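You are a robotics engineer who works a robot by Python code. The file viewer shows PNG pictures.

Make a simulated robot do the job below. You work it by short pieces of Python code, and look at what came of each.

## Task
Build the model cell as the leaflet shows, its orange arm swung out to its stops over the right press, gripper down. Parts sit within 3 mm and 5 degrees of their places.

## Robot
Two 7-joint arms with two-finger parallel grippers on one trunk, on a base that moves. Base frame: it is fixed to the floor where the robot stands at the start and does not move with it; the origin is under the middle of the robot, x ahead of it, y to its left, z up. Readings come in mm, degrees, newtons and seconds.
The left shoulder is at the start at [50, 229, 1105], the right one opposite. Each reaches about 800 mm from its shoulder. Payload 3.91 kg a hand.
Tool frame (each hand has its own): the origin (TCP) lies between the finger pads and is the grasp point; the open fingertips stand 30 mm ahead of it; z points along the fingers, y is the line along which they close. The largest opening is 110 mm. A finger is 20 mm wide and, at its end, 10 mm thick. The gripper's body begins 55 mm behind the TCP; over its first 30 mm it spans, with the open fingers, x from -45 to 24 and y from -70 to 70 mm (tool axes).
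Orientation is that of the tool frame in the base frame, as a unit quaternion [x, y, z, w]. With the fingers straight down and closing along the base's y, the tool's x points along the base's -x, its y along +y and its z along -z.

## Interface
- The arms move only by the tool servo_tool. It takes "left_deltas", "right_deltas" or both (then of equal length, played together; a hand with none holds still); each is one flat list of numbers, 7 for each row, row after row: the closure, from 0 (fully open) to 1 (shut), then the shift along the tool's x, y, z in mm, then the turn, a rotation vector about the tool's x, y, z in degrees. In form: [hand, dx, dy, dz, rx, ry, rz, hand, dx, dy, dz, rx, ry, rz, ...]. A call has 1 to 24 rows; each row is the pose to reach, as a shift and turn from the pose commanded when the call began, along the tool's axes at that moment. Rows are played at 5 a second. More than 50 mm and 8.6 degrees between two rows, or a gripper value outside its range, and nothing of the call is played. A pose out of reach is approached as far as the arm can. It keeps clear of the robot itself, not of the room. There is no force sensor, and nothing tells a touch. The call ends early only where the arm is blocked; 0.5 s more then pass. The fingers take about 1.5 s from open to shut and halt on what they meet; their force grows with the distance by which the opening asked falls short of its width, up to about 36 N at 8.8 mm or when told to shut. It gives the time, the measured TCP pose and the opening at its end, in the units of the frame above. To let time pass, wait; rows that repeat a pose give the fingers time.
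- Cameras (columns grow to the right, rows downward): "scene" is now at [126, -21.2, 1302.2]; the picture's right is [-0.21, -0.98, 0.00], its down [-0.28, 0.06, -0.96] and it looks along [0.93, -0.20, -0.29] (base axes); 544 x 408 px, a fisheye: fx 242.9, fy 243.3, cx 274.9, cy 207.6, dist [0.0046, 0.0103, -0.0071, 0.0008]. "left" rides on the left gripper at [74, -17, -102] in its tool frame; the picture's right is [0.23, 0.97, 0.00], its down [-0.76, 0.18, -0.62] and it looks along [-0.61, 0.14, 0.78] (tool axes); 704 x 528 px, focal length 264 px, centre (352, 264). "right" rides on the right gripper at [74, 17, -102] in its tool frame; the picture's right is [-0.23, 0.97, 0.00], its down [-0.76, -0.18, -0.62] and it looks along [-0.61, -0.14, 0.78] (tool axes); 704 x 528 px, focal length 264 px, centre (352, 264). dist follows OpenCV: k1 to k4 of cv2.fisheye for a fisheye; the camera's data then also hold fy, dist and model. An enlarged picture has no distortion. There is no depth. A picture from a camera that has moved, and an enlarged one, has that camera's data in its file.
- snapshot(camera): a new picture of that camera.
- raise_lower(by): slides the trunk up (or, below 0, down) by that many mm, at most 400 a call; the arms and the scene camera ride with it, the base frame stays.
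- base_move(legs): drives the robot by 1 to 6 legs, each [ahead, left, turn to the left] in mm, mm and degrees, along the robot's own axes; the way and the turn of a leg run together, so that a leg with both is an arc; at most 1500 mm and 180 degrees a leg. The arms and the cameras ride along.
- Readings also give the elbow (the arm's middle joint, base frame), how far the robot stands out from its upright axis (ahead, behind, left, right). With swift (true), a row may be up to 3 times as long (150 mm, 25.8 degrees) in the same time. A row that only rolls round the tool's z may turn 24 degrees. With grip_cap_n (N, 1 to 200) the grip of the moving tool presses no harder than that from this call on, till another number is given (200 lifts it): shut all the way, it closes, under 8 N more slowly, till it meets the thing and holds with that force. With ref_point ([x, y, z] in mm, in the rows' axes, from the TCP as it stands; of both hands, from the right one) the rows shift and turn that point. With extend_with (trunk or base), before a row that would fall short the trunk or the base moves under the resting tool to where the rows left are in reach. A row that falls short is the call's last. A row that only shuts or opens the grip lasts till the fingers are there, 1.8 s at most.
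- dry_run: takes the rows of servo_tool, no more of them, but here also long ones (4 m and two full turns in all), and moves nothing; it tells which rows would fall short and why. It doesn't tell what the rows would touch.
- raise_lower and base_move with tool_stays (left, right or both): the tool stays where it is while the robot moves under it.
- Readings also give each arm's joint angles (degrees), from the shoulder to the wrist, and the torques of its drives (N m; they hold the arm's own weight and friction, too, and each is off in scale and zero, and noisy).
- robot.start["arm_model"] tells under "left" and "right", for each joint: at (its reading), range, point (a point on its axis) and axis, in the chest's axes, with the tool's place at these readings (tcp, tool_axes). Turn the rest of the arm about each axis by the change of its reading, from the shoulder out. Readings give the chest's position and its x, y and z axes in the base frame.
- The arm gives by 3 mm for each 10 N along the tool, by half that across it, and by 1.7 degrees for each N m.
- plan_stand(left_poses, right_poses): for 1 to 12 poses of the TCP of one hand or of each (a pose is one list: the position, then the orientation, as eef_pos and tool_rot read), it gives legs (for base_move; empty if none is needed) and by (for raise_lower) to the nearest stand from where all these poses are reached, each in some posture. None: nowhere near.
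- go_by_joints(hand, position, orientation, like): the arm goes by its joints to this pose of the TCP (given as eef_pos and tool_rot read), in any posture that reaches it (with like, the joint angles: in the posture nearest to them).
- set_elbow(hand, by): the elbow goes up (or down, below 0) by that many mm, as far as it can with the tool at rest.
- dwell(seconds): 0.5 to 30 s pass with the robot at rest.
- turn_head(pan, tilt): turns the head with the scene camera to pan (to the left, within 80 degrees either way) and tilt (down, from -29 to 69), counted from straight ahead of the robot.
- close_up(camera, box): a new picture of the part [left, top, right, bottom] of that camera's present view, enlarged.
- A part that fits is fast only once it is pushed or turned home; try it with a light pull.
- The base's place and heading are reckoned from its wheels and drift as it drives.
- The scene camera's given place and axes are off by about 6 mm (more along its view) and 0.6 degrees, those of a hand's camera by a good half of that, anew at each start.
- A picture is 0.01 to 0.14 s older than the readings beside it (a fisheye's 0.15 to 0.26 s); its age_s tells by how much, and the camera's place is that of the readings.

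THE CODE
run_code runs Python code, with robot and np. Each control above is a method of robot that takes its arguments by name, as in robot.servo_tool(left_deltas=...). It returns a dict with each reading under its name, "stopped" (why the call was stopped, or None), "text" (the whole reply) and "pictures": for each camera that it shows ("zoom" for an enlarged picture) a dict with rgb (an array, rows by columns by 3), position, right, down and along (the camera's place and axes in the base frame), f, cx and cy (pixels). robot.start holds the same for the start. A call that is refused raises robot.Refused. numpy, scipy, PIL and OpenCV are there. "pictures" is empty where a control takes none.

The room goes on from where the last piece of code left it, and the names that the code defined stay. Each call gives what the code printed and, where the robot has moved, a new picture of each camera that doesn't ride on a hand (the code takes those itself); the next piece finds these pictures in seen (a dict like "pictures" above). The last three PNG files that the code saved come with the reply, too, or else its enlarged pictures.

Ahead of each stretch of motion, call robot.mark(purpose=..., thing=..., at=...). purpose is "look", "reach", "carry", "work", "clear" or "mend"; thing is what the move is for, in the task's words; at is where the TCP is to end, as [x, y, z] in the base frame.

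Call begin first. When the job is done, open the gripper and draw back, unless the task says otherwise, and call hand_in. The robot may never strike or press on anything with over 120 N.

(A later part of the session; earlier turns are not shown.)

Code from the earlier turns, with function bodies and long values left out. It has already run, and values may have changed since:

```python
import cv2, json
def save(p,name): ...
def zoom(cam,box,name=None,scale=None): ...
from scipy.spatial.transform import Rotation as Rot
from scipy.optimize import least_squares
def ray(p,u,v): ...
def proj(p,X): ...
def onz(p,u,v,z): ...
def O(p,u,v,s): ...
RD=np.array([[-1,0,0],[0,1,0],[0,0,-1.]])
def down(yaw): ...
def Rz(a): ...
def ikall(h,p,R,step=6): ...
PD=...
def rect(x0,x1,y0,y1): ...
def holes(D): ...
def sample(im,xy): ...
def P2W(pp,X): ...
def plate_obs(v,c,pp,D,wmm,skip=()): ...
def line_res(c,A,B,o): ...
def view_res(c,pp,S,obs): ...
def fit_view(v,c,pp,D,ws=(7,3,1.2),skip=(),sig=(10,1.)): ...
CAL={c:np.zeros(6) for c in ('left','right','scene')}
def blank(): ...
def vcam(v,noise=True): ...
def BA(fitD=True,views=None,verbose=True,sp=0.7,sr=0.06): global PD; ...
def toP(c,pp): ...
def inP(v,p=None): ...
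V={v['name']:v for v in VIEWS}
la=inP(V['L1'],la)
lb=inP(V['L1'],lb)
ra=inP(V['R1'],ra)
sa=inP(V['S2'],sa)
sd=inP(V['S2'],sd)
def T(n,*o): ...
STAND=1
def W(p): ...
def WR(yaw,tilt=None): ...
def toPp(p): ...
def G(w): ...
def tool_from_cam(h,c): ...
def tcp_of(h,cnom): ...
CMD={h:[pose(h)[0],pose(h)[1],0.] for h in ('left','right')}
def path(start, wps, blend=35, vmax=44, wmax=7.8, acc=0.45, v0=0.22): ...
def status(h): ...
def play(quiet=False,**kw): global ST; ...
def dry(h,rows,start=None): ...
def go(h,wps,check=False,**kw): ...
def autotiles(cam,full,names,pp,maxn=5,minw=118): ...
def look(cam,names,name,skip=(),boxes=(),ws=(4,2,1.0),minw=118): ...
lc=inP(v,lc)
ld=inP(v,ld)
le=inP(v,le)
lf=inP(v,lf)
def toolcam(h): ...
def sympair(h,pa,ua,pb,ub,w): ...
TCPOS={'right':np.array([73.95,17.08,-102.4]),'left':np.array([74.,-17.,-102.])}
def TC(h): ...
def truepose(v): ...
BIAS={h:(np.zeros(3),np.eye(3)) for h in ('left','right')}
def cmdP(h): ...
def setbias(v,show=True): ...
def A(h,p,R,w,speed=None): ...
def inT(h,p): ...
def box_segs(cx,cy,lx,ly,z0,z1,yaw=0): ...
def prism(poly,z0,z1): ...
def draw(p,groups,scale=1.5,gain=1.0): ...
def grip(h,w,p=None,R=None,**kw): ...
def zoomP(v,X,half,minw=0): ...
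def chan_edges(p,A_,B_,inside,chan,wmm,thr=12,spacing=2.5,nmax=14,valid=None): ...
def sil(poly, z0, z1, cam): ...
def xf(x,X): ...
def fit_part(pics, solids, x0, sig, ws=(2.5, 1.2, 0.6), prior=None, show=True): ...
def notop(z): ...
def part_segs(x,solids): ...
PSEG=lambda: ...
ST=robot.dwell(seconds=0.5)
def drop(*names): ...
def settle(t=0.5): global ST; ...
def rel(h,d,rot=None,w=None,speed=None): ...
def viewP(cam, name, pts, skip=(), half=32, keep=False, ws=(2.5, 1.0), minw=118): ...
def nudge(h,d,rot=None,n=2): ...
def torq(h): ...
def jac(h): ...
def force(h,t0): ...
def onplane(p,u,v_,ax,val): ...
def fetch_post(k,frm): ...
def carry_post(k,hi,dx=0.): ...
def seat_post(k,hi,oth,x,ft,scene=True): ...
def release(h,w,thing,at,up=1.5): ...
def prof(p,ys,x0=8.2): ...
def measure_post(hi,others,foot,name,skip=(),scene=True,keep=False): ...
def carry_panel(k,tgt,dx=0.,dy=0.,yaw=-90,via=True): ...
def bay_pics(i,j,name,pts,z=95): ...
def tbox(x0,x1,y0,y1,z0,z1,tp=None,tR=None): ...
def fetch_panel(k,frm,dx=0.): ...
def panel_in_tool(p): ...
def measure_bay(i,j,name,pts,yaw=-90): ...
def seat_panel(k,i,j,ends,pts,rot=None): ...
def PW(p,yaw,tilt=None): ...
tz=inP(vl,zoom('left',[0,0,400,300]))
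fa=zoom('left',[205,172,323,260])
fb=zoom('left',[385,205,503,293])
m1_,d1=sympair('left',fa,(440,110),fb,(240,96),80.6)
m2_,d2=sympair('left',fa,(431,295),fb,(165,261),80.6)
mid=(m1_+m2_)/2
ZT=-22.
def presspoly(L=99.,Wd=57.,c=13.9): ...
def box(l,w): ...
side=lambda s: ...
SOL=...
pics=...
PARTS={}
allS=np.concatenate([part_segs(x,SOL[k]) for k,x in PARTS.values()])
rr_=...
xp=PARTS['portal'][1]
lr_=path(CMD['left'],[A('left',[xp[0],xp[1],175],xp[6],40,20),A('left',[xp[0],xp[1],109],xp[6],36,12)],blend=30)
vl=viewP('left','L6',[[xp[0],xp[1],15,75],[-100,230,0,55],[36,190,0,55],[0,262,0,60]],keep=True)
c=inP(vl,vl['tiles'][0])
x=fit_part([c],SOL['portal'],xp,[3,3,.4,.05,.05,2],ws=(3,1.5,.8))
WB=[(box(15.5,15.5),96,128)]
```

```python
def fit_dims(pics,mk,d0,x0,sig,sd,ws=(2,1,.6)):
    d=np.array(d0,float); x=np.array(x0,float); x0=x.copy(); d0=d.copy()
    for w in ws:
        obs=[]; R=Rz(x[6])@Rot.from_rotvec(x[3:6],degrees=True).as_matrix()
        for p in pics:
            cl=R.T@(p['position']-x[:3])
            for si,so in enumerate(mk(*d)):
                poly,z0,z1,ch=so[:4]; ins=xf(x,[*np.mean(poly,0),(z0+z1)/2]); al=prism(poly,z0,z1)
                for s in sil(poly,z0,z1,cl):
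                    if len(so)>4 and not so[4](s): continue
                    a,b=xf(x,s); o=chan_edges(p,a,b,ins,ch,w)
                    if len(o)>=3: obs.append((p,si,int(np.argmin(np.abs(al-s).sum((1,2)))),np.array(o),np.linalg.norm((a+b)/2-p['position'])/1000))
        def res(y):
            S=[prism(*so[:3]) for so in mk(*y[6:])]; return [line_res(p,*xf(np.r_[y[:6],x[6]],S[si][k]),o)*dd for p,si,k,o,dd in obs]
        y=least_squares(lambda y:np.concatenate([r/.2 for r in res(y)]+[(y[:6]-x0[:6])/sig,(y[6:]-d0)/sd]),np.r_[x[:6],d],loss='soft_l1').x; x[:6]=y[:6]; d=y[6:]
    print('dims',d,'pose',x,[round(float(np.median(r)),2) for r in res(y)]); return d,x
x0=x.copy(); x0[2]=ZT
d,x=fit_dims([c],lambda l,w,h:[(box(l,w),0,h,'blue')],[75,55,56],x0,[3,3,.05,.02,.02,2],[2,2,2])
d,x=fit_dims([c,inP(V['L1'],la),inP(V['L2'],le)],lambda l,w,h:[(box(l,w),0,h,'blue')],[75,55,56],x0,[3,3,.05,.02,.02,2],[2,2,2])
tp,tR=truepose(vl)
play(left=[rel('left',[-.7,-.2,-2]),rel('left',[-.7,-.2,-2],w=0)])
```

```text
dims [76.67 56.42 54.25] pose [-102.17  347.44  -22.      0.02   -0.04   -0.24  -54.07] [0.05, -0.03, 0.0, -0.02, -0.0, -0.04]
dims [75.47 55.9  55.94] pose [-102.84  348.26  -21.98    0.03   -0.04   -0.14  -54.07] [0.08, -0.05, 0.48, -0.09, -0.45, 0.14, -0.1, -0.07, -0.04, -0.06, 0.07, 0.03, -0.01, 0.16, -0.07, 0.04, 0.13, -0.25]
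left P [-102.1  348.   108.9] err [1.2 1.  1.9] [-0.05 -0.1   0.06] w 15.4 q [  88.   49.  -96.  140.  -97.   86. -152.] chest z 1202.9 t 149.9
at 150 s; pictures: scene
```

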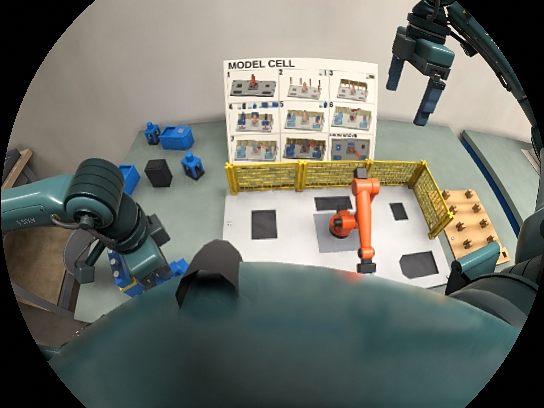

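```python
SOL['portal']=[(box(76,56),0,56,'blue')]; SOL['yellow']=[(box(90,40),0,47,'blue',notop(47))]; SOL['black']=[(box(52,40),0,74,'dark')]; SOL['press']=[(presspoly(100,58,14),0,56,'blue')]
TG=dict(portal=np.array([(PD['a0']+PD['a1'])/2,(PD['a2']+PD['a3'])/2,0]),yellow=np.array([(PD['b0']+PD['b1'])/2,0,90]),black=np.array([(PD['c0']+PD['c1'])/2,(PD['c2']+PD['c3'])/2,0]),
        pl=np.array([(PD['p0']+PD['p1'])/2,(PD['p2']+PD['p3'])/2,-90]),pr=np.array([(PD['p0']+PD['p1'])/2,-(PD['p2']+PD['p3'])/2,90])); print(TG)
def part_pose(x): return x[:3].copy(),Rz(x[6])@Rot.from_rotvec(x[3:6],degrees=True).as_matrix()
def part_x(p,R,yaw=None):
    yaw=np.degrees(np.arctan2(R[1,0],R[0,0])) if yaw is None else yaw
    return np.r_[p,Rot.from_matrix(Rz(yaw).T@R).as_rotvec(degrees=True),yaw]
def to_hand(x,tp,tR): p,R=part_pose(x); return tR.T@(p-tp),tR.T@R
def from_hand(ih,tp,tR,yaw=None): return part_x(tp+tR@ih[0],tR@ih[1],yaw)
def tool_for(ih,p,yaw):
    tR=Rz(yaw)@ih[1].T; return np.array(p,float)-tR@ih[0],tR
IH=to_hand(np.r_[x[:2],ZT,0,0,0,x[6]+x[5]],np.array([*x[:2],109.]),down(x[6]+x[5])); print(IH)
t=TG['portal']; hp,hR=tool_for(IH,[t[0],t[1],8],t[2])
BIAS['left']=(np.array([.3,.5,0]),np.eye(3))
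robot.mark(purpose='carry',thing='portal machine to the left recess',at=W(hp-[0,0,16]).tolist())
go('left',[rel('left',[0,0,20],speed=14),rel('left',[0,0,62]),A('left',hp+[0,0,30],hR,0),A('left',hp,hR,0,12)],blend=[0,20,15],check=True); settle()
def measure_part(kind,ih,t,pts,name,half=70,others=('scene',),sig=(1.5,1.5,1.5,.5,.5,.7),skip=(),sol=None,extra=(),keep=True,zc=25):
    sol=sol or SOL[kind]; v=viewP('left',name,[[t[0],t[1],zc+ih[0][2]*0,half]]+pts,skip=skip,keep=keep); tp,tR=truepose(v); x0=from_hand(ih,tp,tR,t[2]); pics=[inP(v,v['tiles'][0])]
    for cam in others:
        w=viewP(cam,name+cam[0],[[t[0],t[1],x0[2]+15,half]]+pts,skip=skip); pics.append(inP(w,w['tiles'][0]))
    x=fit_part(pics,sol,x0,sig,ws=(3,1.5,.7)); e=np.r_[t[:2]-x[:2],-x[5]]; print('tcp',tp,'error to place',e,'z',x[2].round(2),'tilt',x[3:5])
    ims=[cv2.resize(draw(p,[(part_segs(x,sol),(255,0,0)),(PSEG()+list(extra),(0,255,0))],1.0,1.25),None,fx=528/p['rgb'].shape[0],fy=528/p['rgb'].shape[0]) for p in pics]
    save(np.hstack(ims),'a.png'); return x,to_hand(x,tp,tR),v
PTP=[[-95,200,0,55],[-70,130,0,50],[30,262,0,70],[86,20,0,55]]
x,IH,v=measure_part('portal',IH,t,PTP,'L7',others=('scene','right'))
```

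```text
{'portal': array([ 36.51, 169.87,   0.  ]), 'yellow': array([85.48,  0.  , 90.  ]), 'black': array([  51.55, -169.9 ,    0.  ]), 'pl': array([-96.34, 174.88, -90.  ]), 'pr': array([ -96.34, -174.88,   90.  ])}
(array([  0.,   0., 131.]), array([[-1., -0.,  0.],
       [ 0.,  1.,  0.],
       [ 0.,  0., -1.]]))
left P [ 37.5 170.4 140.8] err [1.1 1.2 1.8] [-0.12  0.11  0.03] w 15.4 q [  93.    8.  -94.   95.  -87.   86. -102.] chest z 1206.4 t 153.0
L7 dn [ 2.4   0.06 -0.7  -0.03 -0.08 -0.1 ] 52 0.06 ['back', 'out', 'portal']
L7s dn [ 0.04  0.15  0.31  0.01 -0.03 -0.01] 81 0.04 ['back', 'out', 'portal']
L7r dn [-0.3  -0.64 -0.04 -0.07 -0.05  0.06] 174 0.05 ['back', 'out', 'pl', 'portal']
part [ 36.69 169.93  11.36  -0.12   0.59   0.01   0.  ] sd [0.04 0.05 0.06 0.06 0.07 0.04] [(14, -0.14), (14, 0.01), (9, -0.56), (13, -0.02), (14, 0.07), (14, -0.11), (14, -0.06), (14, -0.21), (14, -0.0), (14, 0.08), (14, -0.05), (14, -0.19), (9, -0.52), (4, 0.5), (11, -0.58), (14, -0.1)]
tcp [ 37.09 170.11 140.58] error to place [-0.18 -0.06 -0.01] z 11.36 tilt [-0.12  0.59]
at 153 s; pictures: scene, a.png
```

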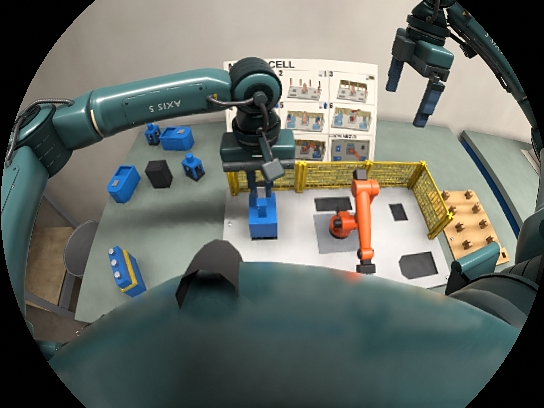

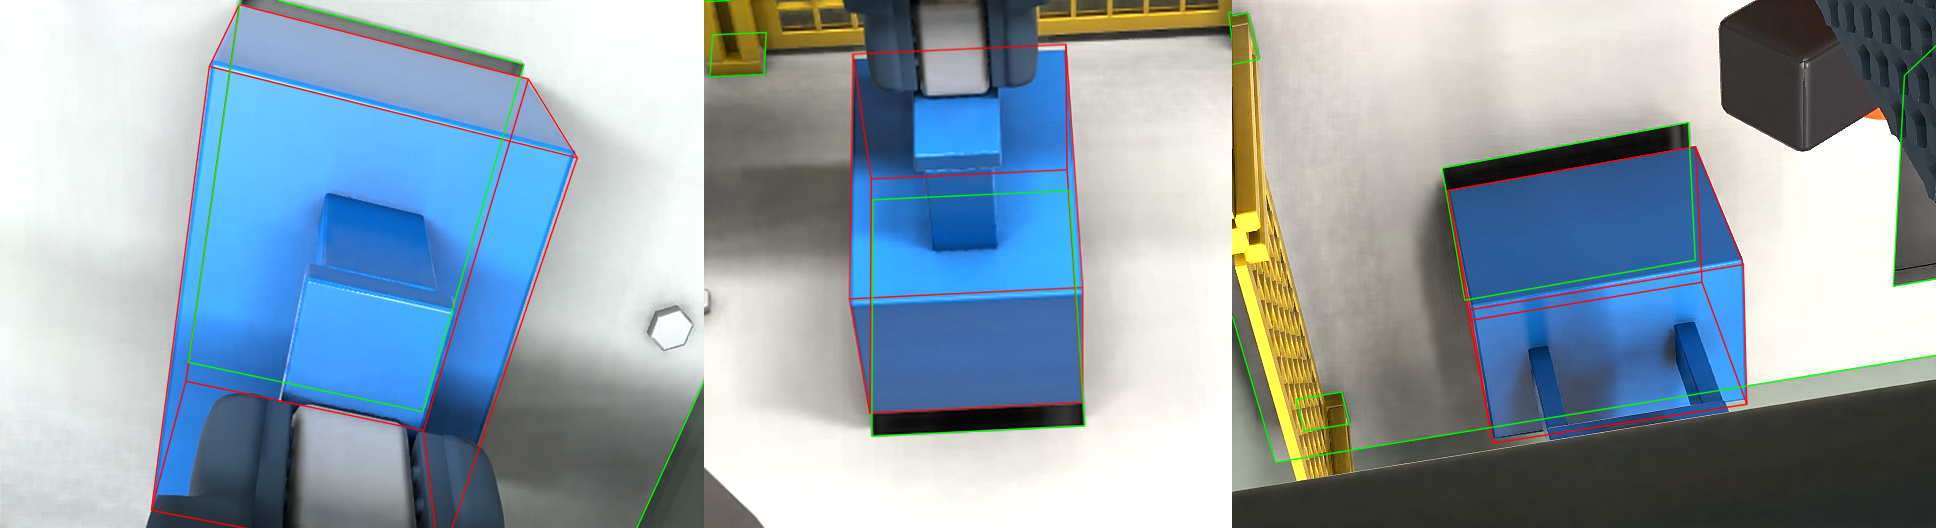

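```python
pc=[inP(V[n],V[n]['tiles'][0]) for n in ('L7','L7s','L7r')]
d,x=fit_dims(pc,lambda l,w,h:[(box(l,w),0,h,'blue')],[76,56,54],np.r_[x[:3],0,0,0,0],[2,2,2,.5,.5,1],[1,1,2])
SOL['portal']=[(box(d[0],d[1]),0,d[2],'blue')]; tp,tR=truepose(v); IH=to_hand(x,tp,tR); print(IH[0])
def soft(e,db=.25): e=np.array(e,float); return np.sign(e)*np.maximum(np.abs(e)-db,0)
def align(x,t,z,ih,tilt=False):
    # move so that the part's foot comes to the target; turn about the part
    rot=np.r_[-(Rz(x[6])@np.r_[x[3:5],0])[:2] if tilt else [0,0],-x[5]]; rot=soft(rot,.08)
    arm=cmdP('left')[1]@ih[0]; d=np.r_[soft(t[:2]-x[:2]),z-x[2]]-(Rot.from_rotvec(rot,degrees=True).apply(arm)-arm); return d,rot
d_,rot=align(x,t,1.8,IH); go('left',[rel('left',d_,rot,speed=5)]); settle()
x,IH,v=measure_part('portal',IH,t,PTP,'Lx',others=('scene','right'),keep=False)
```

```text
dims [75.37 55.84 54.41] pose [ 36.37 169.86  11.49  -0.15   0.34  -0.03   0.  ] [-0.01, 0.0, -0.06, -0.03, 0.06, -0.02, -0.03, 0.11, 0.06, -0.02, -0.02, 0.03, -0.06, -0.12, -0.08, 0.04, 0.04]
[  0.7   -0.03 129.09]
left P [ 39.  170.4 130.2] err [2.6 1.4 0.9] [-0.01  0.11  0.03] w 15.4 q [  92.    8.  -95.   95.  -88.   85. -102.] chest z 1206.3 t 154.1
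Lx dn [ 0.33 -0.61  0.2  -0.05 -0.09  0.02] 51 0.06 ['back', 'out', 'portal']
Lxs dn [ 0.04  0.13  0.31 -0.   -0.03  0.01] 84 0.06 ['back', 'out', 'portal']
Lxr dn [-0.35 -0.8   0.07 -0.09 -0.04  0.06] 173 0.06 ['back', 'out', 'pl', 'portal']
part [ 36.76 170.09   2.    -0.2    0.27  -0.07   0.  ] sd [0.03 0.05 0.05 0.06 0.06 0.03] [(14, -0.06), (12, -0.03), (9, -0.03), (12, -0.02), (13, 0.04), (14, 0.04), (14, 0.03), (3, 0.09), (14, 0.04), (14, 0.01), (14, -0.03), (14, 0.02), (14, -0.06), (14, -0.12), (8, 0.22), (14, 0.04), (14, 0.03)]
tcp [ 37.58 170.5  130.98] error to place [-0.25 -0.22  0.07] z 2.0 tilt [-0.2   0.27]
at 155 s; pictures: scene, a.png
```

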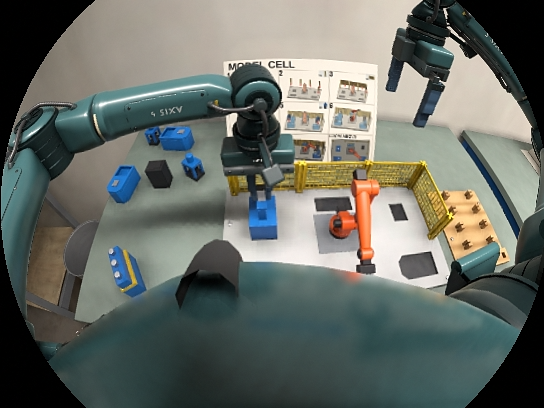

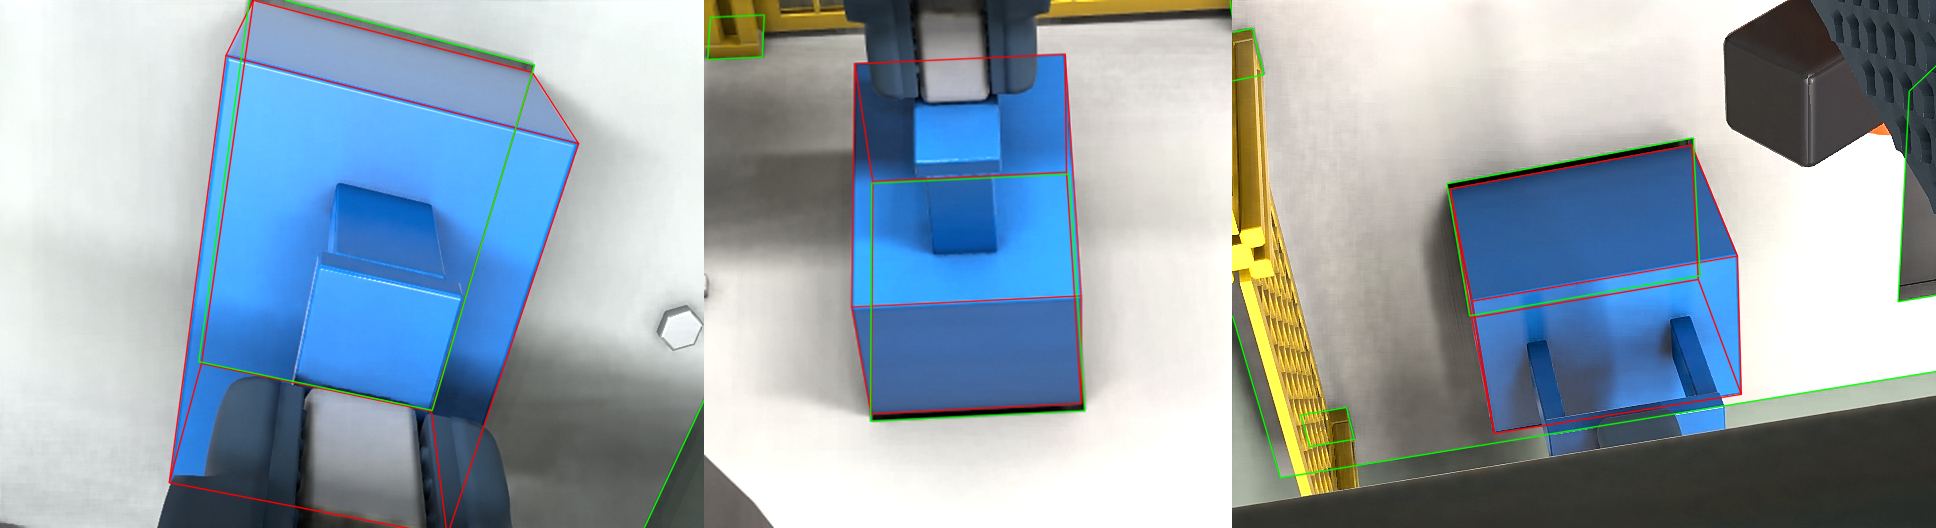

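```python
def lower_in(x,t,ih,pts,zf=-8,over=2.,skip=()):
    t0=torq('left'); d_,rot=align(x,t,zf-over,ih); e=soft(t[:2]-x[:2],.15)
    go('left',[rel('left',[*d_[:2],min(-.5,-x[2]+zf+8+.8)],rot,speed=3),rel('left',d_,rot,speed=3.5)],blend=0); settle()
    v=viewP('left','Lx',[[t[0],t[1],25,70]]+pts,skip=skip); tp,tR=truepose(v); xn=from_hand(ih,tp,tR,t[2]); print('part now',xn,'F',force('left',t0)); return xn,v
xn,v=lower_in(x,t,IH,PTP)
sv=viewP('scene','Sx',[[t[0],t[1],25,70]]+PTP); rv=viewP('right','Rx',[[t[0],t[1],25,70]]+PTP)
def show(vs,segs,gain=1.25,name='a.png'):
    ims=[]
    for w in vs:
        p=inP(w,w['tiles'][0]); ims.append(cv2.resize(draw(p,[(segs,(255,0,0))],1.0,gain),None,fx=528/p['rgb'].shape[0],fy=528/p['rgb'].shape[0]))
    save(np.hstack(ims),name)
show([v,sv,rv],part_segs(np.r_[t[:2],-8,0,0,0,t[2]],SOL['portal']))
```

```text
left P [ 38.3 169.6 122.6] err [2.  0.5 5.3] [-0.11 -0.01 -0.08] w 15.4 q [  91.    8.  -95.   95.  -89.   85. -102.] chest z 1206.2 t 155.6
Lx dn [ 2.36 -0.25 -0.91 -0.04 -0.03 -0.03] 52 0.06 ['back', 'out', 'portal']
part now [ 36.91 169.81  -6.13  -0.17   0.14  -0.09   0.  ] F [ 0.98 -0.77 -8.46]
Sx dn [-0.05  0.1   0.2  -0.   -0.03  0.02] 72 0.04 ['back', 'out', 'portal']
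Rx dn [ 0.37  0.67  0.58 -0.17 -0.05 -0.11] 137 0.03 ['back', 'out', 'pl', 'portal']
at 156 s; pictures: scene, a.png
```

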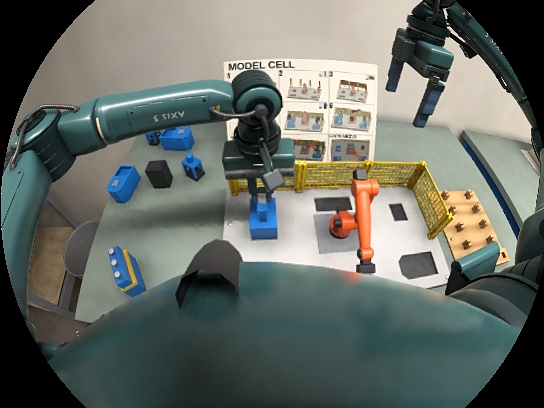

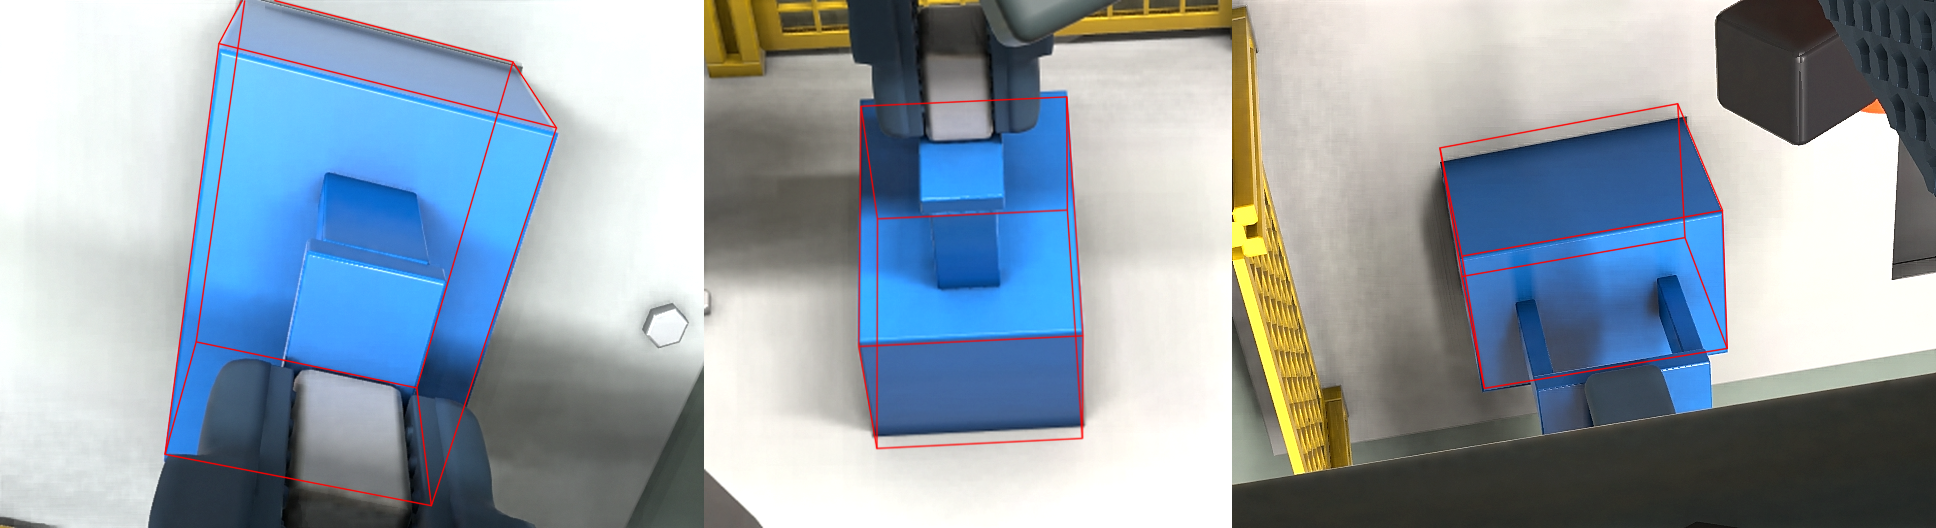

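```python
zr_=zoomP(sv,[95,30,0],22); zs_=np.arange(1,-13,-.25)
X=np.array([[[PD['b1'],y,z] for y in np.linspace(20,38,10)] for z in zs_]); g=sample(zr_['rgb'],proj(zr_,X.reshape(-1,3)).reshape(len(zs_),10,2)).mean((1,2))
print(' '.join(f'{z}:{int(a)}' for z,a in zip(zs_,g)))
save(draw(zr_,[],1.2,1.5),'a.png')
```

```text
1.0:204 0.75:198 0.5:184 0.25:163 0.0:138 -0.25:115 -0.5:98 -0.75:88 -1.0:83 -1.25:82 -1.5:83 -1.75:85 -2.0:85 -2.25:85 -2.5:84 -2.75:84 -3.0:83 -3.25:82 -3.5:81 -3.75:80 -4.0:80 -4.25:78 -4.5:77 -4.75:76 -5.0:75 -5.25:74 -5.5:74 -5.75:74 -6.0:75 -6.25:72 -6.5:67 -6.75:59 -7.0:51 -7.25:45 -7.5:44 -7.75:46 -8.0:51 -8.25:56 -8.5:58 -8.75:59 -9.0:60 -9.25:59 -9.5:59 -9.75:60 -10.0:60 -10.25:61 -10.5:62 -10.75:62 -11.0:63 -11.25:64 -11.5:64 -11.75:65 -12.0:66 -12.25:66 -12.5:67 -12.75:67
at 156 s; pictures: a.png
```

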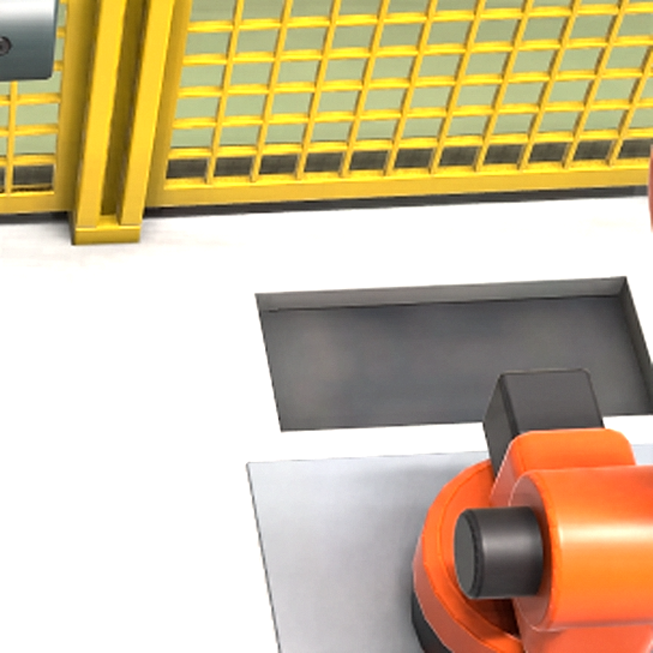

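```python
release('left',40,'portal machine',[36,170,175],up=3)
xa=PARTS['pressA'][1]; ya=xa[6]-180; BIAS['left']=(np.array([.6,.5,1.]),np.eye(3))
robot.mark(purpose='reach',thing='first press body',at=W([xa[0],xa[1],26]).tolist())
wps=[rel('left',[0,0,35],speed=25),A('left',[36.5,170,175],0,50),A('left',[xa[0]-20,xa[1]-45,150],ya,82),A('left',[xa[0],xa[1],90],ya,82),A('left',[xa[0],xa[1],26],ya,82,18)]
go('left',wps,blend=[0,12,60,25],check=True); settle()
def at_grasp(kind,x0,name,half=75,pts=()):
    full=robot.snapshot(camera='left')['pictures']['left']; v=dict(cam='left',stand=STAND,full=full,name=name,st=ST,tiles=[]); V[name]=v
    if pts: v=viewP('left',name,list(pts))
    c=zoomP(v,x0[:3]+[0,0,25],half); tp,tR=truepose(v)
    x=fit_part([c],SOL[kind],x0,[3,3,1.,.1,.1,2],ws=(4,2,.8)); ih=to_hand(x,tp,tR); print('tcp',tp,'part-tcp',x[:3]-tp,'turn',x[5],'in hand',ih[0],Rot.from_matrix(ih[1]@RD).as_rotvec(degrees=True))
    save(draw(c,[(part_segs(x,SOL[kind]),(255,0,0))],1.3,1.3),'a.png'); return x,ih,v,c
xa=xa.copy(); xa[2]=ZT
x,IH,v,c=at_grasp('press',xa,'L8',half=85)
```

```text
left hand would fall short: row 12, 13, 14, 15, 16, 17 (row 12: joint 7 at its end (1 is at the shoulder); short by 26.0 mm and 0.0 degrees; another posture of the arm reaches the last pose; with extend_with the robot looks for a place from which the rows are in reach)
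Traceback (most recent call last):
  File "code87", line 6, in <module>
    go('left',wps,blend=[0,12,60,25],check=True); settle()
    ~~^^^^^^^^^^^^^^^^^^^^^^^^^^^^^^^^^^^^^^^^^^
  File "code26", line 66, in go
    if 'would fall short' in d['text']: print(d['text']); raise RuntimeError('dry run short')
                                                          ^^^^^^^^^^^^^^^^^^^^^^^^^^^^^^^^^^^
RuntimeError: dry run short
at 157 s; pictures: scene
```

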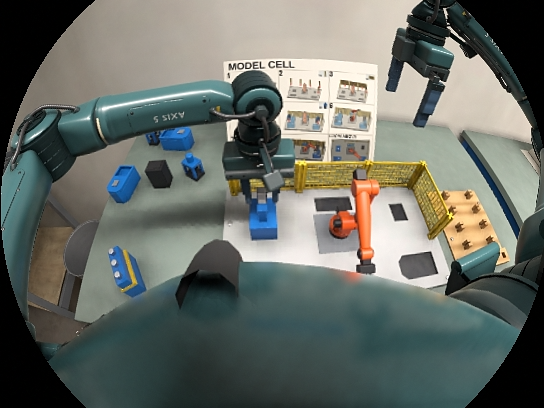

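```python
def fam(h,pP,R,standP,zc=333,psis=(90,102,114,126,138)):
    if np.isscalar(R): R=down(R)
    Rb=Rz(standP[2]); pc=Rb.T@(np.array(pP,float)-[standP[0],standP[1],zc]); s=[x for x in ikall(h,pc,Rb.T@R) if x[2][5]>0 and (x[1] if h=='left' else -x[1]) in psis]
    S=np.array([50,229 if h=='left' else -229,0]); d=np.linalg.norm(pc-190*(Rb.T@R)[:,2]-S)
    return d,s
def rep(nm,h,pP,R,standP,zc=333):
    d,s=fam(h,pP,R,standP,zc); print(f'{nm:12s} d={d:.0f} '+' | '.join(f'psi{x[1]} m{x[0]:.0f} '+str(x[2].round(0).astype(int)) for x in s[:3:2]))
SA=(-357.5,155.2,9.07)
for nm,p,y in (('A -10',[187,583,26],-9.7),('A 170',[187,583,26],170.3),('L 90',[-96,175,42],90),('L -90',[-96,175,42],-90),('yel',[-85,478,40],121),('yel',[-85,478,40],-59)): rep(nm,'left',p,y,SA)
print()
for SB in ((-385,190,-35),(-400,170,-45),(-370,190,-25)):
    print(SB,'shoulder',np.array(SB[:2])+Rz(SB[2])[:2,:2]@[50,229])
    for nm,p,y in (('yelT',[85,0,54],180),('B',[370,445,26],79),('B',[370,445,26],-101),('R',[-96,-175,42],-90),('R',[-96,-175,42],90),('blk',[202,459,44],88),('blk',[202,459,44],-92),('blkT',[52,-170,58],0),('h2',[407,546,25],-10),('h2',[407,546,25],170),('h1',[225,363,25],55),('pockR',[-96,-202,85],0)): rep(nm+str(y),'left',p,y,SB)
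```

```text
A -10        d=577 psi126 m1 [  92   29 -129   46  -60   66  171]
A 170        d=577 psi90 m36 [ 77  33 -87  46 -95  79  -6] | psi114 m32 [  88   31 -115   46  -72   70   -7]
L 90         d=343 psi90 m25 [  81    9 -103  119 -105   82   13] | psi114 m25 [ 100    2 -118  119  -95   61   17]
L -90        d=343 psi90 m5 [  81    9 -103  119 -105   82 -167] | psi114 m9 [ 100    2 -118  119  -95   61 -163]
yel          d=293 psi90 m14 [  59   72  -79  130 -109   82  -10] | psi114 m5 [ 115   64 -142  130 -102   61   -4]
yel          d=293 psi90 m2 [  59   72  -79  130 -109   82  170]

(-385, 190, -35) shoulder [-212.69  348.91]
yelT180      d=467 psi90 m33 [ 81  29 -93  88 -98  82  95] | psi114 m28 [  98   24 -119   88  -81   65   95]
B79          d=602 psi90 m25 [ 70  57 -76  27 -93  79 -96] | psi114 m25 [  80   56 -108   27  -69   73  -97]
B-101        d=602 psi90 m25 [ 70  57 -76  27 -93  79  84] | psi114 m25 [  80   56 -108   27  -69   73   83]
R-90         d=546 psi90 m11 [  81  -12  -97   61  -96   81 -161] | psi114 m8 [  92  -15 -115   61  -75   69 -162]
R90          d=546 psi90 m11 [ 81 -12 -97  61 -96  81  19] | psi114 m8 [  92  -15 -115   61  -75   69   18]
blk88        d=440 psi90 m27 [ -39   79   30   95 -100   81  -57] | psi114 m49 [ 15  98 -41  95 -84  64 -57]
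blk-92       d=440 psi90 m27 [ -39   79   30   95 -100   81  123] | psi114 m49 [ 15  98 -41  95 -84  64 123]
blkT0        d=589 psi90 m14 [ 82  -9 -94  39 -93  82 -97] | psi114 m12 [  90  -11 -115   39  -70   74  -98]
h2-10        d=661 
h2170        d=661 
h155         d=454 psi90 m35 [  34   77  -45   92 -101   80  -79] | psi114 m7 [ 113   76 -140   92  -85   62  -78]
pockR0       d=566 psi90 m6 [ 84 -17 -94  52 -93  85 -75] | psi114 m3 [  95  -20 -113   52  -71   74  -77]
(-400, 170, -45) shoulder [-202.72  296.57]
yelT180      d=423 psi90 m33 [  78   48  -90  100 -100   82   98] | psi114 m23 [ 103   43 -124  100  -84   64   98]
B79          d=603 psi90 m24 [  57   70  -61   26  -93   79 -102] | psi114 m24 [  73   71  -99   26  -69   74 -103]
B-101        d=603 psi90 m24 [ 57  70 -61  26 -93  79  78] | psi114 m24 [ 73  71 -99  26 -69  74  77]
R-90         d=494 psi90 m20 [  81    7  -96   80  -98   81 -152] | psi114 m20 [  95    3 -116   80  -79   66 -152]
R90          d=494 psi90 m30 [ 81   7 -96  80 -98  81  28] | psi114 m26 [  95    3 -116   80  -79   66   28]
blk88        d=447 psi90 m28 [ 111  115 -119   93 -100   81  -65] | psi114 m37 [ 67 110 -94  93 -83  64 -65]
blk-92       d=447 psi90 m28 [ 111  115 -119   93 -100   81  115] | psi114 m37 [ 67 110 -94  93 -83  64 115]
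blkT0        d=538 psi90 m33 [ 82  15 -93  64 -95  82 -86] | psi114 m31 [  94   12 -116   64  -74   70  -87]
h2-10        d=669 
h2170        d=669 
h155         d=449 psi90 m22 [ -44   75   34   93 -101   80  -85] | psi102 m22 [ 106   99 -125   93  -94   71  -84]
pockR0       d=513 psi90 m26 [ 85   3 -94  73 -94  85 -65] | psi114 m23 [  98    0 -113   73  -74   70  -66]
(-370, 190, -25) shoulder [-227.91  376.41]
yelT180      d=498 psi90 m33 [ 82  14 -95  79 -97  82  91] | psi114 m31 [  96   10 -116   79  -78   67   90]
B79          d=613 
B-101        d=613 
R-90         d=576 
R90          d=576 
blk88        d=449 psi90 m34 [ 41  78 -51  93 -99  81 -55] | psi114 m2 [ 120   75 -145   93  -83   64  -54]
blk-92       d=449 psi90 m34 [ 41  78 -51  93 -99  81 125] | psi114 m2 [ 120   75 -145   93  -83   64  126]
blkT0        d=620 
h2-10        d=668 
h2170        d=668 
h155         d=468 psi90 m35 [  64   65  -76   88 -100   80  -78] | psi114 m21 [ 100   62 -126   88  -83   63  -77]
pockR0       d=596
at 157 s; pictures: none, as the robot has not moved
```

```python
Rf=robot.snapshot(camera='right')['pictures']['right']; save(Rf,'a.png')
def ask(nm,**kw):
    d=robot.plan_stand(**kw); s=''
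    if d.get('legs'):
        c=np.array([292.3,-71.7,0])+Rz(15.68)@[d['legs'][0][0],d['legs'][0][1],0]; s=f"centre P {toPp(c)[:2].round(0)} heading {15.68-6.61+sum(l[2] for l in d['legs']):.0f}"
    print(nm,d['text'].replace('\n',' '),s)
for p in ([300,445,26],[335,445,26],[370,445,26],[407,546,25],[400,300,26],[300,100,100],[360,100,100],[420,100,100],[100,-200,100]): ask(p,left_poses=[PW(p,79)])
ask('B',left_poses=[PW([370,445,26],-101),PW([-96,-175,42],90),PW([52,-170,58],0),PW([85,0,54],180)])
```

```text
[300, 445, 26] legs: [[0.0, 150.0, 0.0], [0.0, 0.0, -30.0]] by: -100.0 centre P [-381.  303.] heading -21
[335, 445, 26] legs: [[-75.0, 150.0, 0.0], [0.0, 0.0, -90.0]] by: -100.0 centre P [-455.  291.] heading -81
[370, 445, 26] legs: None by: None 
[407, 546, 25] legs: None by: None 
[400, 300, 26] legs: None by: None 
[300, 100, 100] legs: [[-75.0, -75.0, 0.0], [0.0, 0.0, -90.0]] by: 0.0 centre P [-419.   69.] heading -81
[360, 100, 100] legs: [[-75.0, -75.0, 0.0], [0.0, 0.0, -90.0]] by: 0.0 centre P [-419.   69.] heading -81
[420, 100, 100] legs: None by: None 
[100, -200, 100] legs: [[-75.0, -225.0, 0.0], [0.0, 0.0, -30.0]] by: 0.0 centre P [-396.  -79.] heading -21
B legs: None by: None
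at 157 s; pictures: scene, a.png
```

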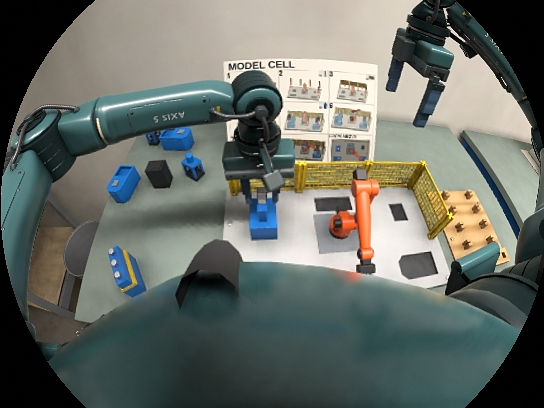

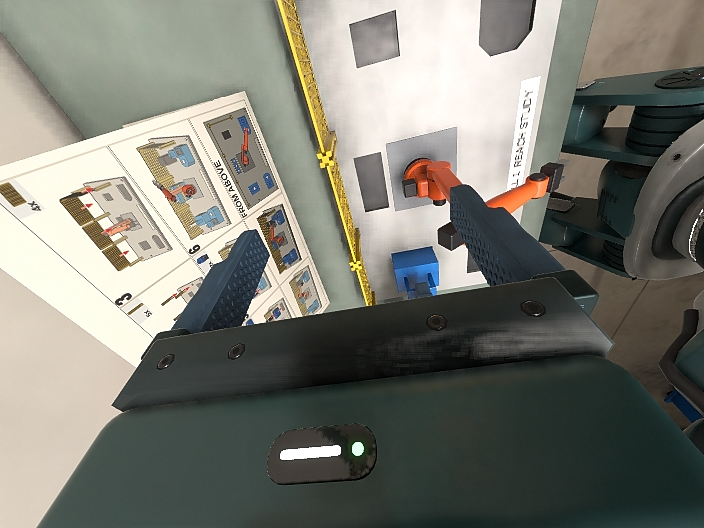

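```python
rv=viewP('right','R19',[[36,170,0,60],[86,0,0,55],[52,-170,0,55],[-96,-175,0,60]],keep=True)
rz_=inP(rv,zoom('right',[510,55,704,290])); tz=inP(V['L5'],tz)
def robo(pts,st=SA): return np.array(pts,float)@Rz(st[2]).T+[st[0],st[1],0]
def loop(P): return [[P[i],P[(i+1)%len(P)]] for i in range(len(P))]
G1=loop(robo([[100,-150,-22],[100,150,-22],[-100,150,-22],[-100,-150,-22]])); G2=loop(robo([[100,-150,-122],[100,150,-122],[-100,150,-122],[-100,-150,-122]]))
save(draw(rz_,[(G1,(255,0,0)),(G2,(0,255,0))],1.5,1.6),'a.png')
big=inP(V['L5'],V['L5']['full']); save(draw(big,[(G1,(255,0,0)),(G2,(0,255,0))],1.5,1.6),'b.png')
```

```text
R19 dn [ 0.1   1.22  0.41 -0.1  -0.02 -0.09] 164 0.05 ['back', 'cab', 'out', 'pl', 'pr']
at 157 s; pictures: a.png, b.png
```

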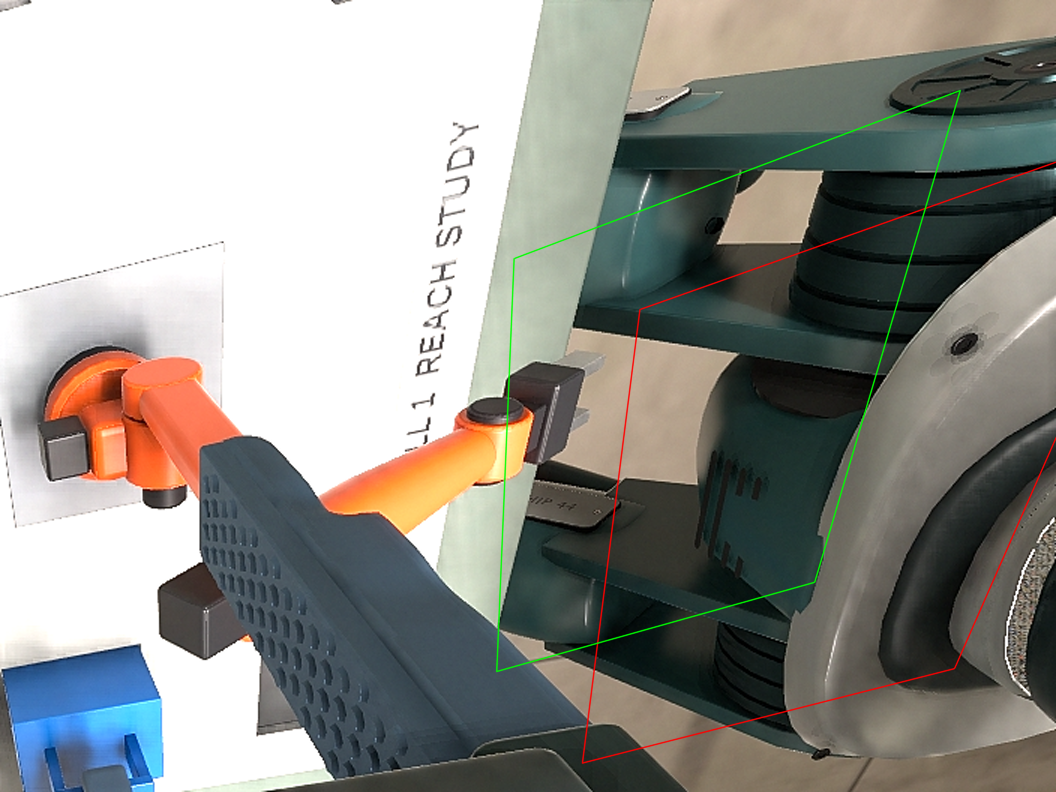

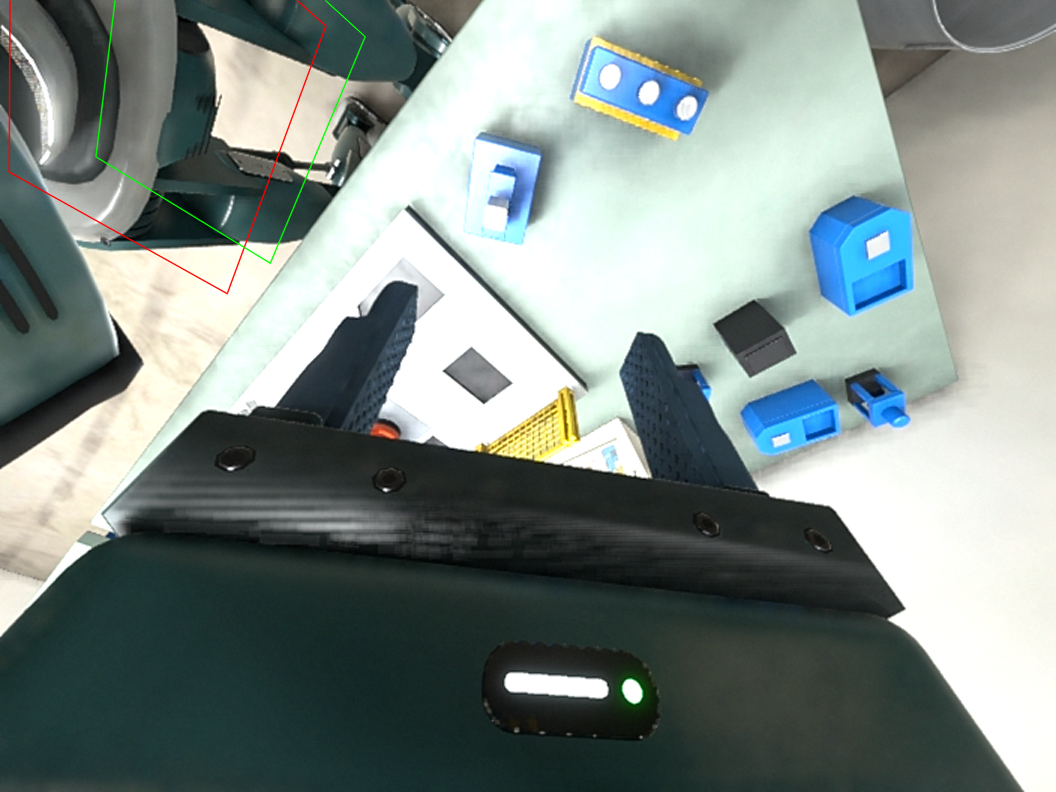

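```python
def toRobot(p,mirror=False):
    q=dict(p); R=Rz(SA[2]).T; M=np.diag([1,-1 if mirror else 1,1.]); q['position']=M@R@(p['position']-[SA[0],SA[1],0])
    for k in ('right','down','along'): q[k]=M@R@p[k]
    return q
a=toRobot(rz_); am=toRobot(rz_,True); b=toRobot(tz)
T('pelvis screw R',O(a,963,344,1.5),O(b,187,427,1.5),O(am,820,754,1.5))
T('thigh label (inner, right leg)',O(am,565,505,1.5),O(b,458,293,1.5))
T('thigh inner plate front corner',O(am,543,552,1.5),O(b,462,341,1.5))
T('thigh outer plate front corner',O(am,545,650,1.5),O(b,420,430,1.5))
T('vents',O(am,712,470,1.5),O(b,350,265,1.5))
for u in ((1050,62),(892,100),(690,82),(620,140)): print(u,onplane(a,u[0]/1.5,u[1]/1.5,1,-175))
for u in ((822,540),(850,440),(910,345),(1000,255)):
    print(u,[onz(a,u[0]/1.5,u[1]/1.5,z).round(0) for z in (0,-40)])
for u in ((250,640),(195,555)): print('chest',onplane(b,u[0]/1.5,u[1]/1.5,1,0))
```

```text
pelvis screw R [  17.1 -118.5   36.5] [0.27, 0.65, 0.46]
thigh label (inner, right leg) [  33.8  -61.1 -172.3] [1.4, 1.4]
thigh inner plate front corner [  49.5  -89.5 -164.9] [0.36, 0.36]
thigh outer plate front corner [  48.1 -173.9 -154.4] [0.92, 0.92]
vents [ -30.5  -65.5 -148. ] [17.94, 17.94]
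(1050, 62) [ -76.21 -175.    -61.1 ]
(892, 100) [ -36.04 -175.    -82.74]
(690, 82) [ -33.5  -175.   -205.69]
(620, 140) [  27.83 -175.   -161.69]
(822, 540) [array([15., -2.,  0.]), array([-22.,  36., -40.])]
(850, 440) [array([ 15., -59.,  -0.]), array([-21., -27., -40.])]
(910, 345) [array([   2., -100.,   -0.]), array([-36., -72., -40.])]
(1000, 255) [array([ -22., -130.,    0.]), array([ -62., -104.,  -40.])]
chest [163.6    0.   239.22]
chest [134.61   0.   218.2 ]
at 157 s; pictures: none, as the robot has not moved
```

```python
def at_grasp(kind,x0,name,half=75,pts=()):
    if pts: v=viewP('left',name,list(pts))
    else:
        full=robot.snapshot(camera='left')['pictures']['left']; v=dict(cam='left',stand=STAND,full=full,name=name,st=ST,tiles=[]); V[name]=v
    c=zoomP(v,x0[:3]+[0,0,25],half); tp,tR=truepose(v)
    x=fit_part([c],SOL[kind],x0,[3,3,1.,.1,.1,2],ws=(4,2,.8)); ih=to_hand(x,tp,tR); print('tcp',tp,'part-tcp',x[:3]-tp,'turn',x[5],'in hand',ih[0],Rot.from_matrix(ih[1]@RD).as_rotvec(degrees=True))
    save(draw(c,[(part_segs(x,SOL[kind]),(255,0,0))],1.3,1.3),'a.png'); return x,ih,v,c
xa=PARTS['pressA'][1].copy(); xa[2]=ZT; ya=xa[6]-90; BIAS['left']=(np.array([.6,.5,1.]),np.eye(3))
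SOL['press']=[(presspoly(99.6,57.8,14),0,55,'blue')]
robot.mark(purpose='reach',thing='first press body',at=W([xa[0],xa[1],26]).tolist())
wps=[rel('left',[0,0,35],speed=25),A('left',[36.5,170,175],0,50),A('left',[xa[0]-12,xa[1]-35,150],ya-6,110),A('left',[xa[0],xa[1],90],ya,110),A('left',[xa[0],xa[1],26],ya,110,14)]
go('left',wps,blend=[0,12,60,15],check=True); settle()
x,IH,v,c=at_grasp('press',xa,'L8',half=90)
```

```text
left P [185.4 583.7  27.5] err [-1.3  0.6  2.5] [-0.16  0.    0.26] w 109.6 q [ 81.  34. -97.  47. -87.  77. -95.] chest z 1199.5 t 161.3
part [187.66 582.51 -22.29  -0.14  -0.1    0.95 170.2 ] sd [0.04 0.04 0.05 0.07 0.07 0.07] [(14, -0.08), (7, -0.04), (11, 0.07), (7, 0.02), (14, -0.16), (14, -0.04), (14, 0.02), (14, 0.03)]
tcp [186.07 583.52  26.68] part-tcp [  1.6   -1.01 -48.97] turn 0.9534531584737662 in hand [ 0.61 -1.8  48.97] [  0.19  -0.24 -90.82]
at 162 s; pictures: scene, a.png
```

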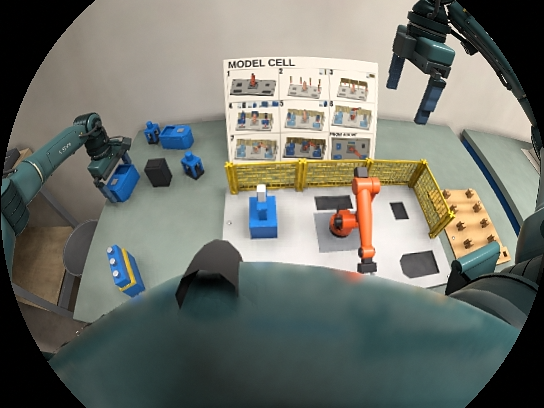

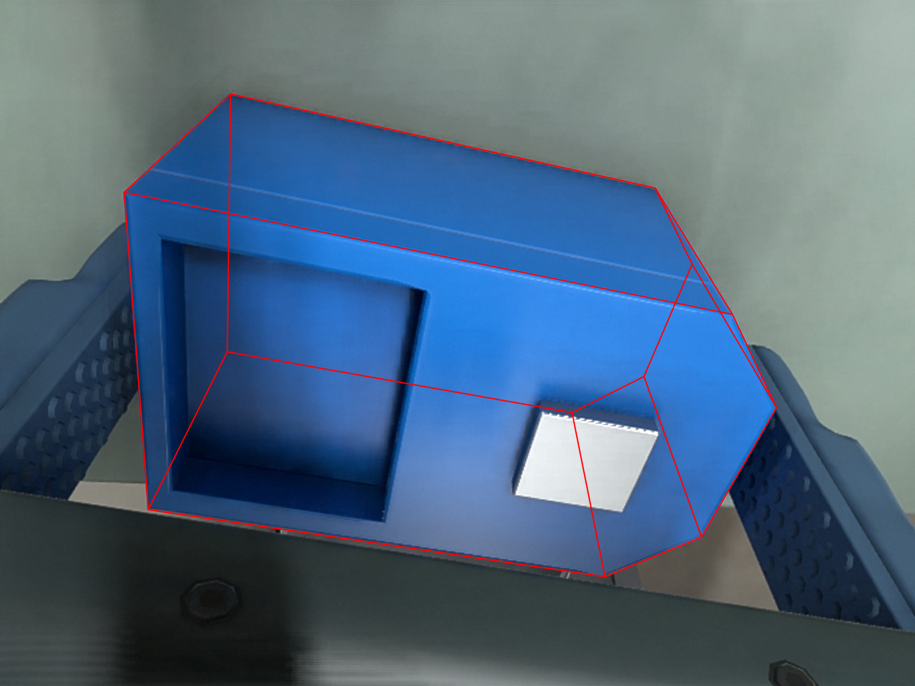

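```python
p_,R_=part_pose(x)
def inpart(u,v_,z,c=c,s=1.3): return (R_.T@(onz(c,u/s,v_/s,p_[2]+z)-p_)).round(1)
print([inpart(*u,55) for u in ((160,236),(431,291),(386,522),(169,490))],'pad',[inpart(*u,58) for u in ((541,412),(658,431),(624,512),(515,493))])
o,d=ray(c,188/1.3,456/1.3); o=R_.T@(o-p_); d=R_.T@d; print('pocket floor',o+d*(-46-o[0])/d[0])
def close_on(x,ih,v,wexp,cap=None):
    tp,tR=truepose(v); e=soft(x[:2]-tp[:2],.3); rz=np.degrees(np.arctan2(ih[1][1,0],-ih[1][0,0])); rz=(rz+45)%90-45
    play(left=[rel('left',[*e,0],[0,0,float(soft(rz,.1))]),rel('left',[*e,0],[0,0,float(soft(rz,.1))],w=0)]); print('turned',rz)
    assert abs(ST['left_width']-wexp)<4
    R=ih[1]; Rq=np.round(R) if np.abs(np.abs(np.round(R)).sum()-3)<.1 and np.abs(R-np.round(R)).max()<.1 else R
    return (np.array([0,0,ih[0][2]]),Rq) if Rq is not R else ih
IH=close_on(x,IH,v,99.5); print(IH)
t=TG['pl']; hp,hR=tool_for(IH,[t[0],t[1],9],t[2]); BIAS['left']=(np.array([.3,.5,1.]),np.eye(3))
robot.mark(purpose='carry',thing='first press body to the front left recess',at=W(hp-[0,0,16]).tolist())
up=rel('left',[0,0,25],speed=14)
wps=[up,rel('left',[-15,0,125]),A('left',[-60,330,150],150,0),A('left',hp+[-8,0,92],hR,0),A('left',hp+[0,0,25],hR,0),A('left',hp,hR,0,12)]
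go('left',wps,blend=[0,30,80,35,10],check=True); settle()
PTL=[[-60,230,0,50],[-150,200,0,60],[-100,262,0,60],[-96,120,0,45],[86,20,0,55]]
x,IH,v=measure_part('press',IH,t,PTL,'L9',others=('scene','right'),half=85,skip=('portal',))
```

```text
[array([-45.4,  23.8,  55.1]), array([-8. , 23.5, 55.1]), array([ -7.8, -23.2,  55. ]), array([-46. , -23.3,  55. ])] pad [array([12.3,  8.3, 58. ]), array([31.5,  8.5, 58. ]), array([32.2, -9.3, 57.9]), array([12.5, -9. , 58. ])]
pocket floor [-46.   -24.53  43.99]
left P [187.7 581.9  27.4] err [-0.1 -0.3  2.4] [-0.08 -0.08  0.19] w 100.1 q [ 81.  34. -97.  47. -87.  77. -95.] chest z 1199.5 t 162.8
turned 0.8165551577833412
(array([ 0.  ,  0.  , 48.97]), array([[ 0.,  1.,  0.],
       [ 1., -0., -0.],
       [-0.,  0., -1.]]))
left P [-95.3 175.3  58.3] err [1.3 1.1 1.4] [-0.23 -0.01  0.03] w 100.1 q [  89.    8. -106.  120. -100.   76.  105.] chest z 1205.9 t 167.6
L9 dn [-1.1   0.42  0.64  0.01  0.03 -0.06] 17 0.47 ['out', 'pl']
L9s dn [-0.1   0.12  0.23  0.01 -0.02  0.  ] 49 0.04 ['back']
L9r dn [-0.64  0.71  0.46 -0.07 -0.03  0.01] 71 0.02 ['back', 'out']
part [-95.22 175.81  10.29  -0.24  -0.01   0.31 -90.  ] sd [0.04 0.05 0.05 0.08 0.08 0.06] [(14, -0.05), (7, 0.01), (6, -0.01), (7, 0.04), (14, -0.08), (14, -0.05), (11, -0.02), (14, 0.02), (10, -0.04), (9, 0.08)]
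tcp [-95.1  175.78  59.37] error to place [-1.12 -0.92 -0.31] z 10.29 tilt [-0.24 -0.01]
at 168 s; pictures: scene, a.png
```

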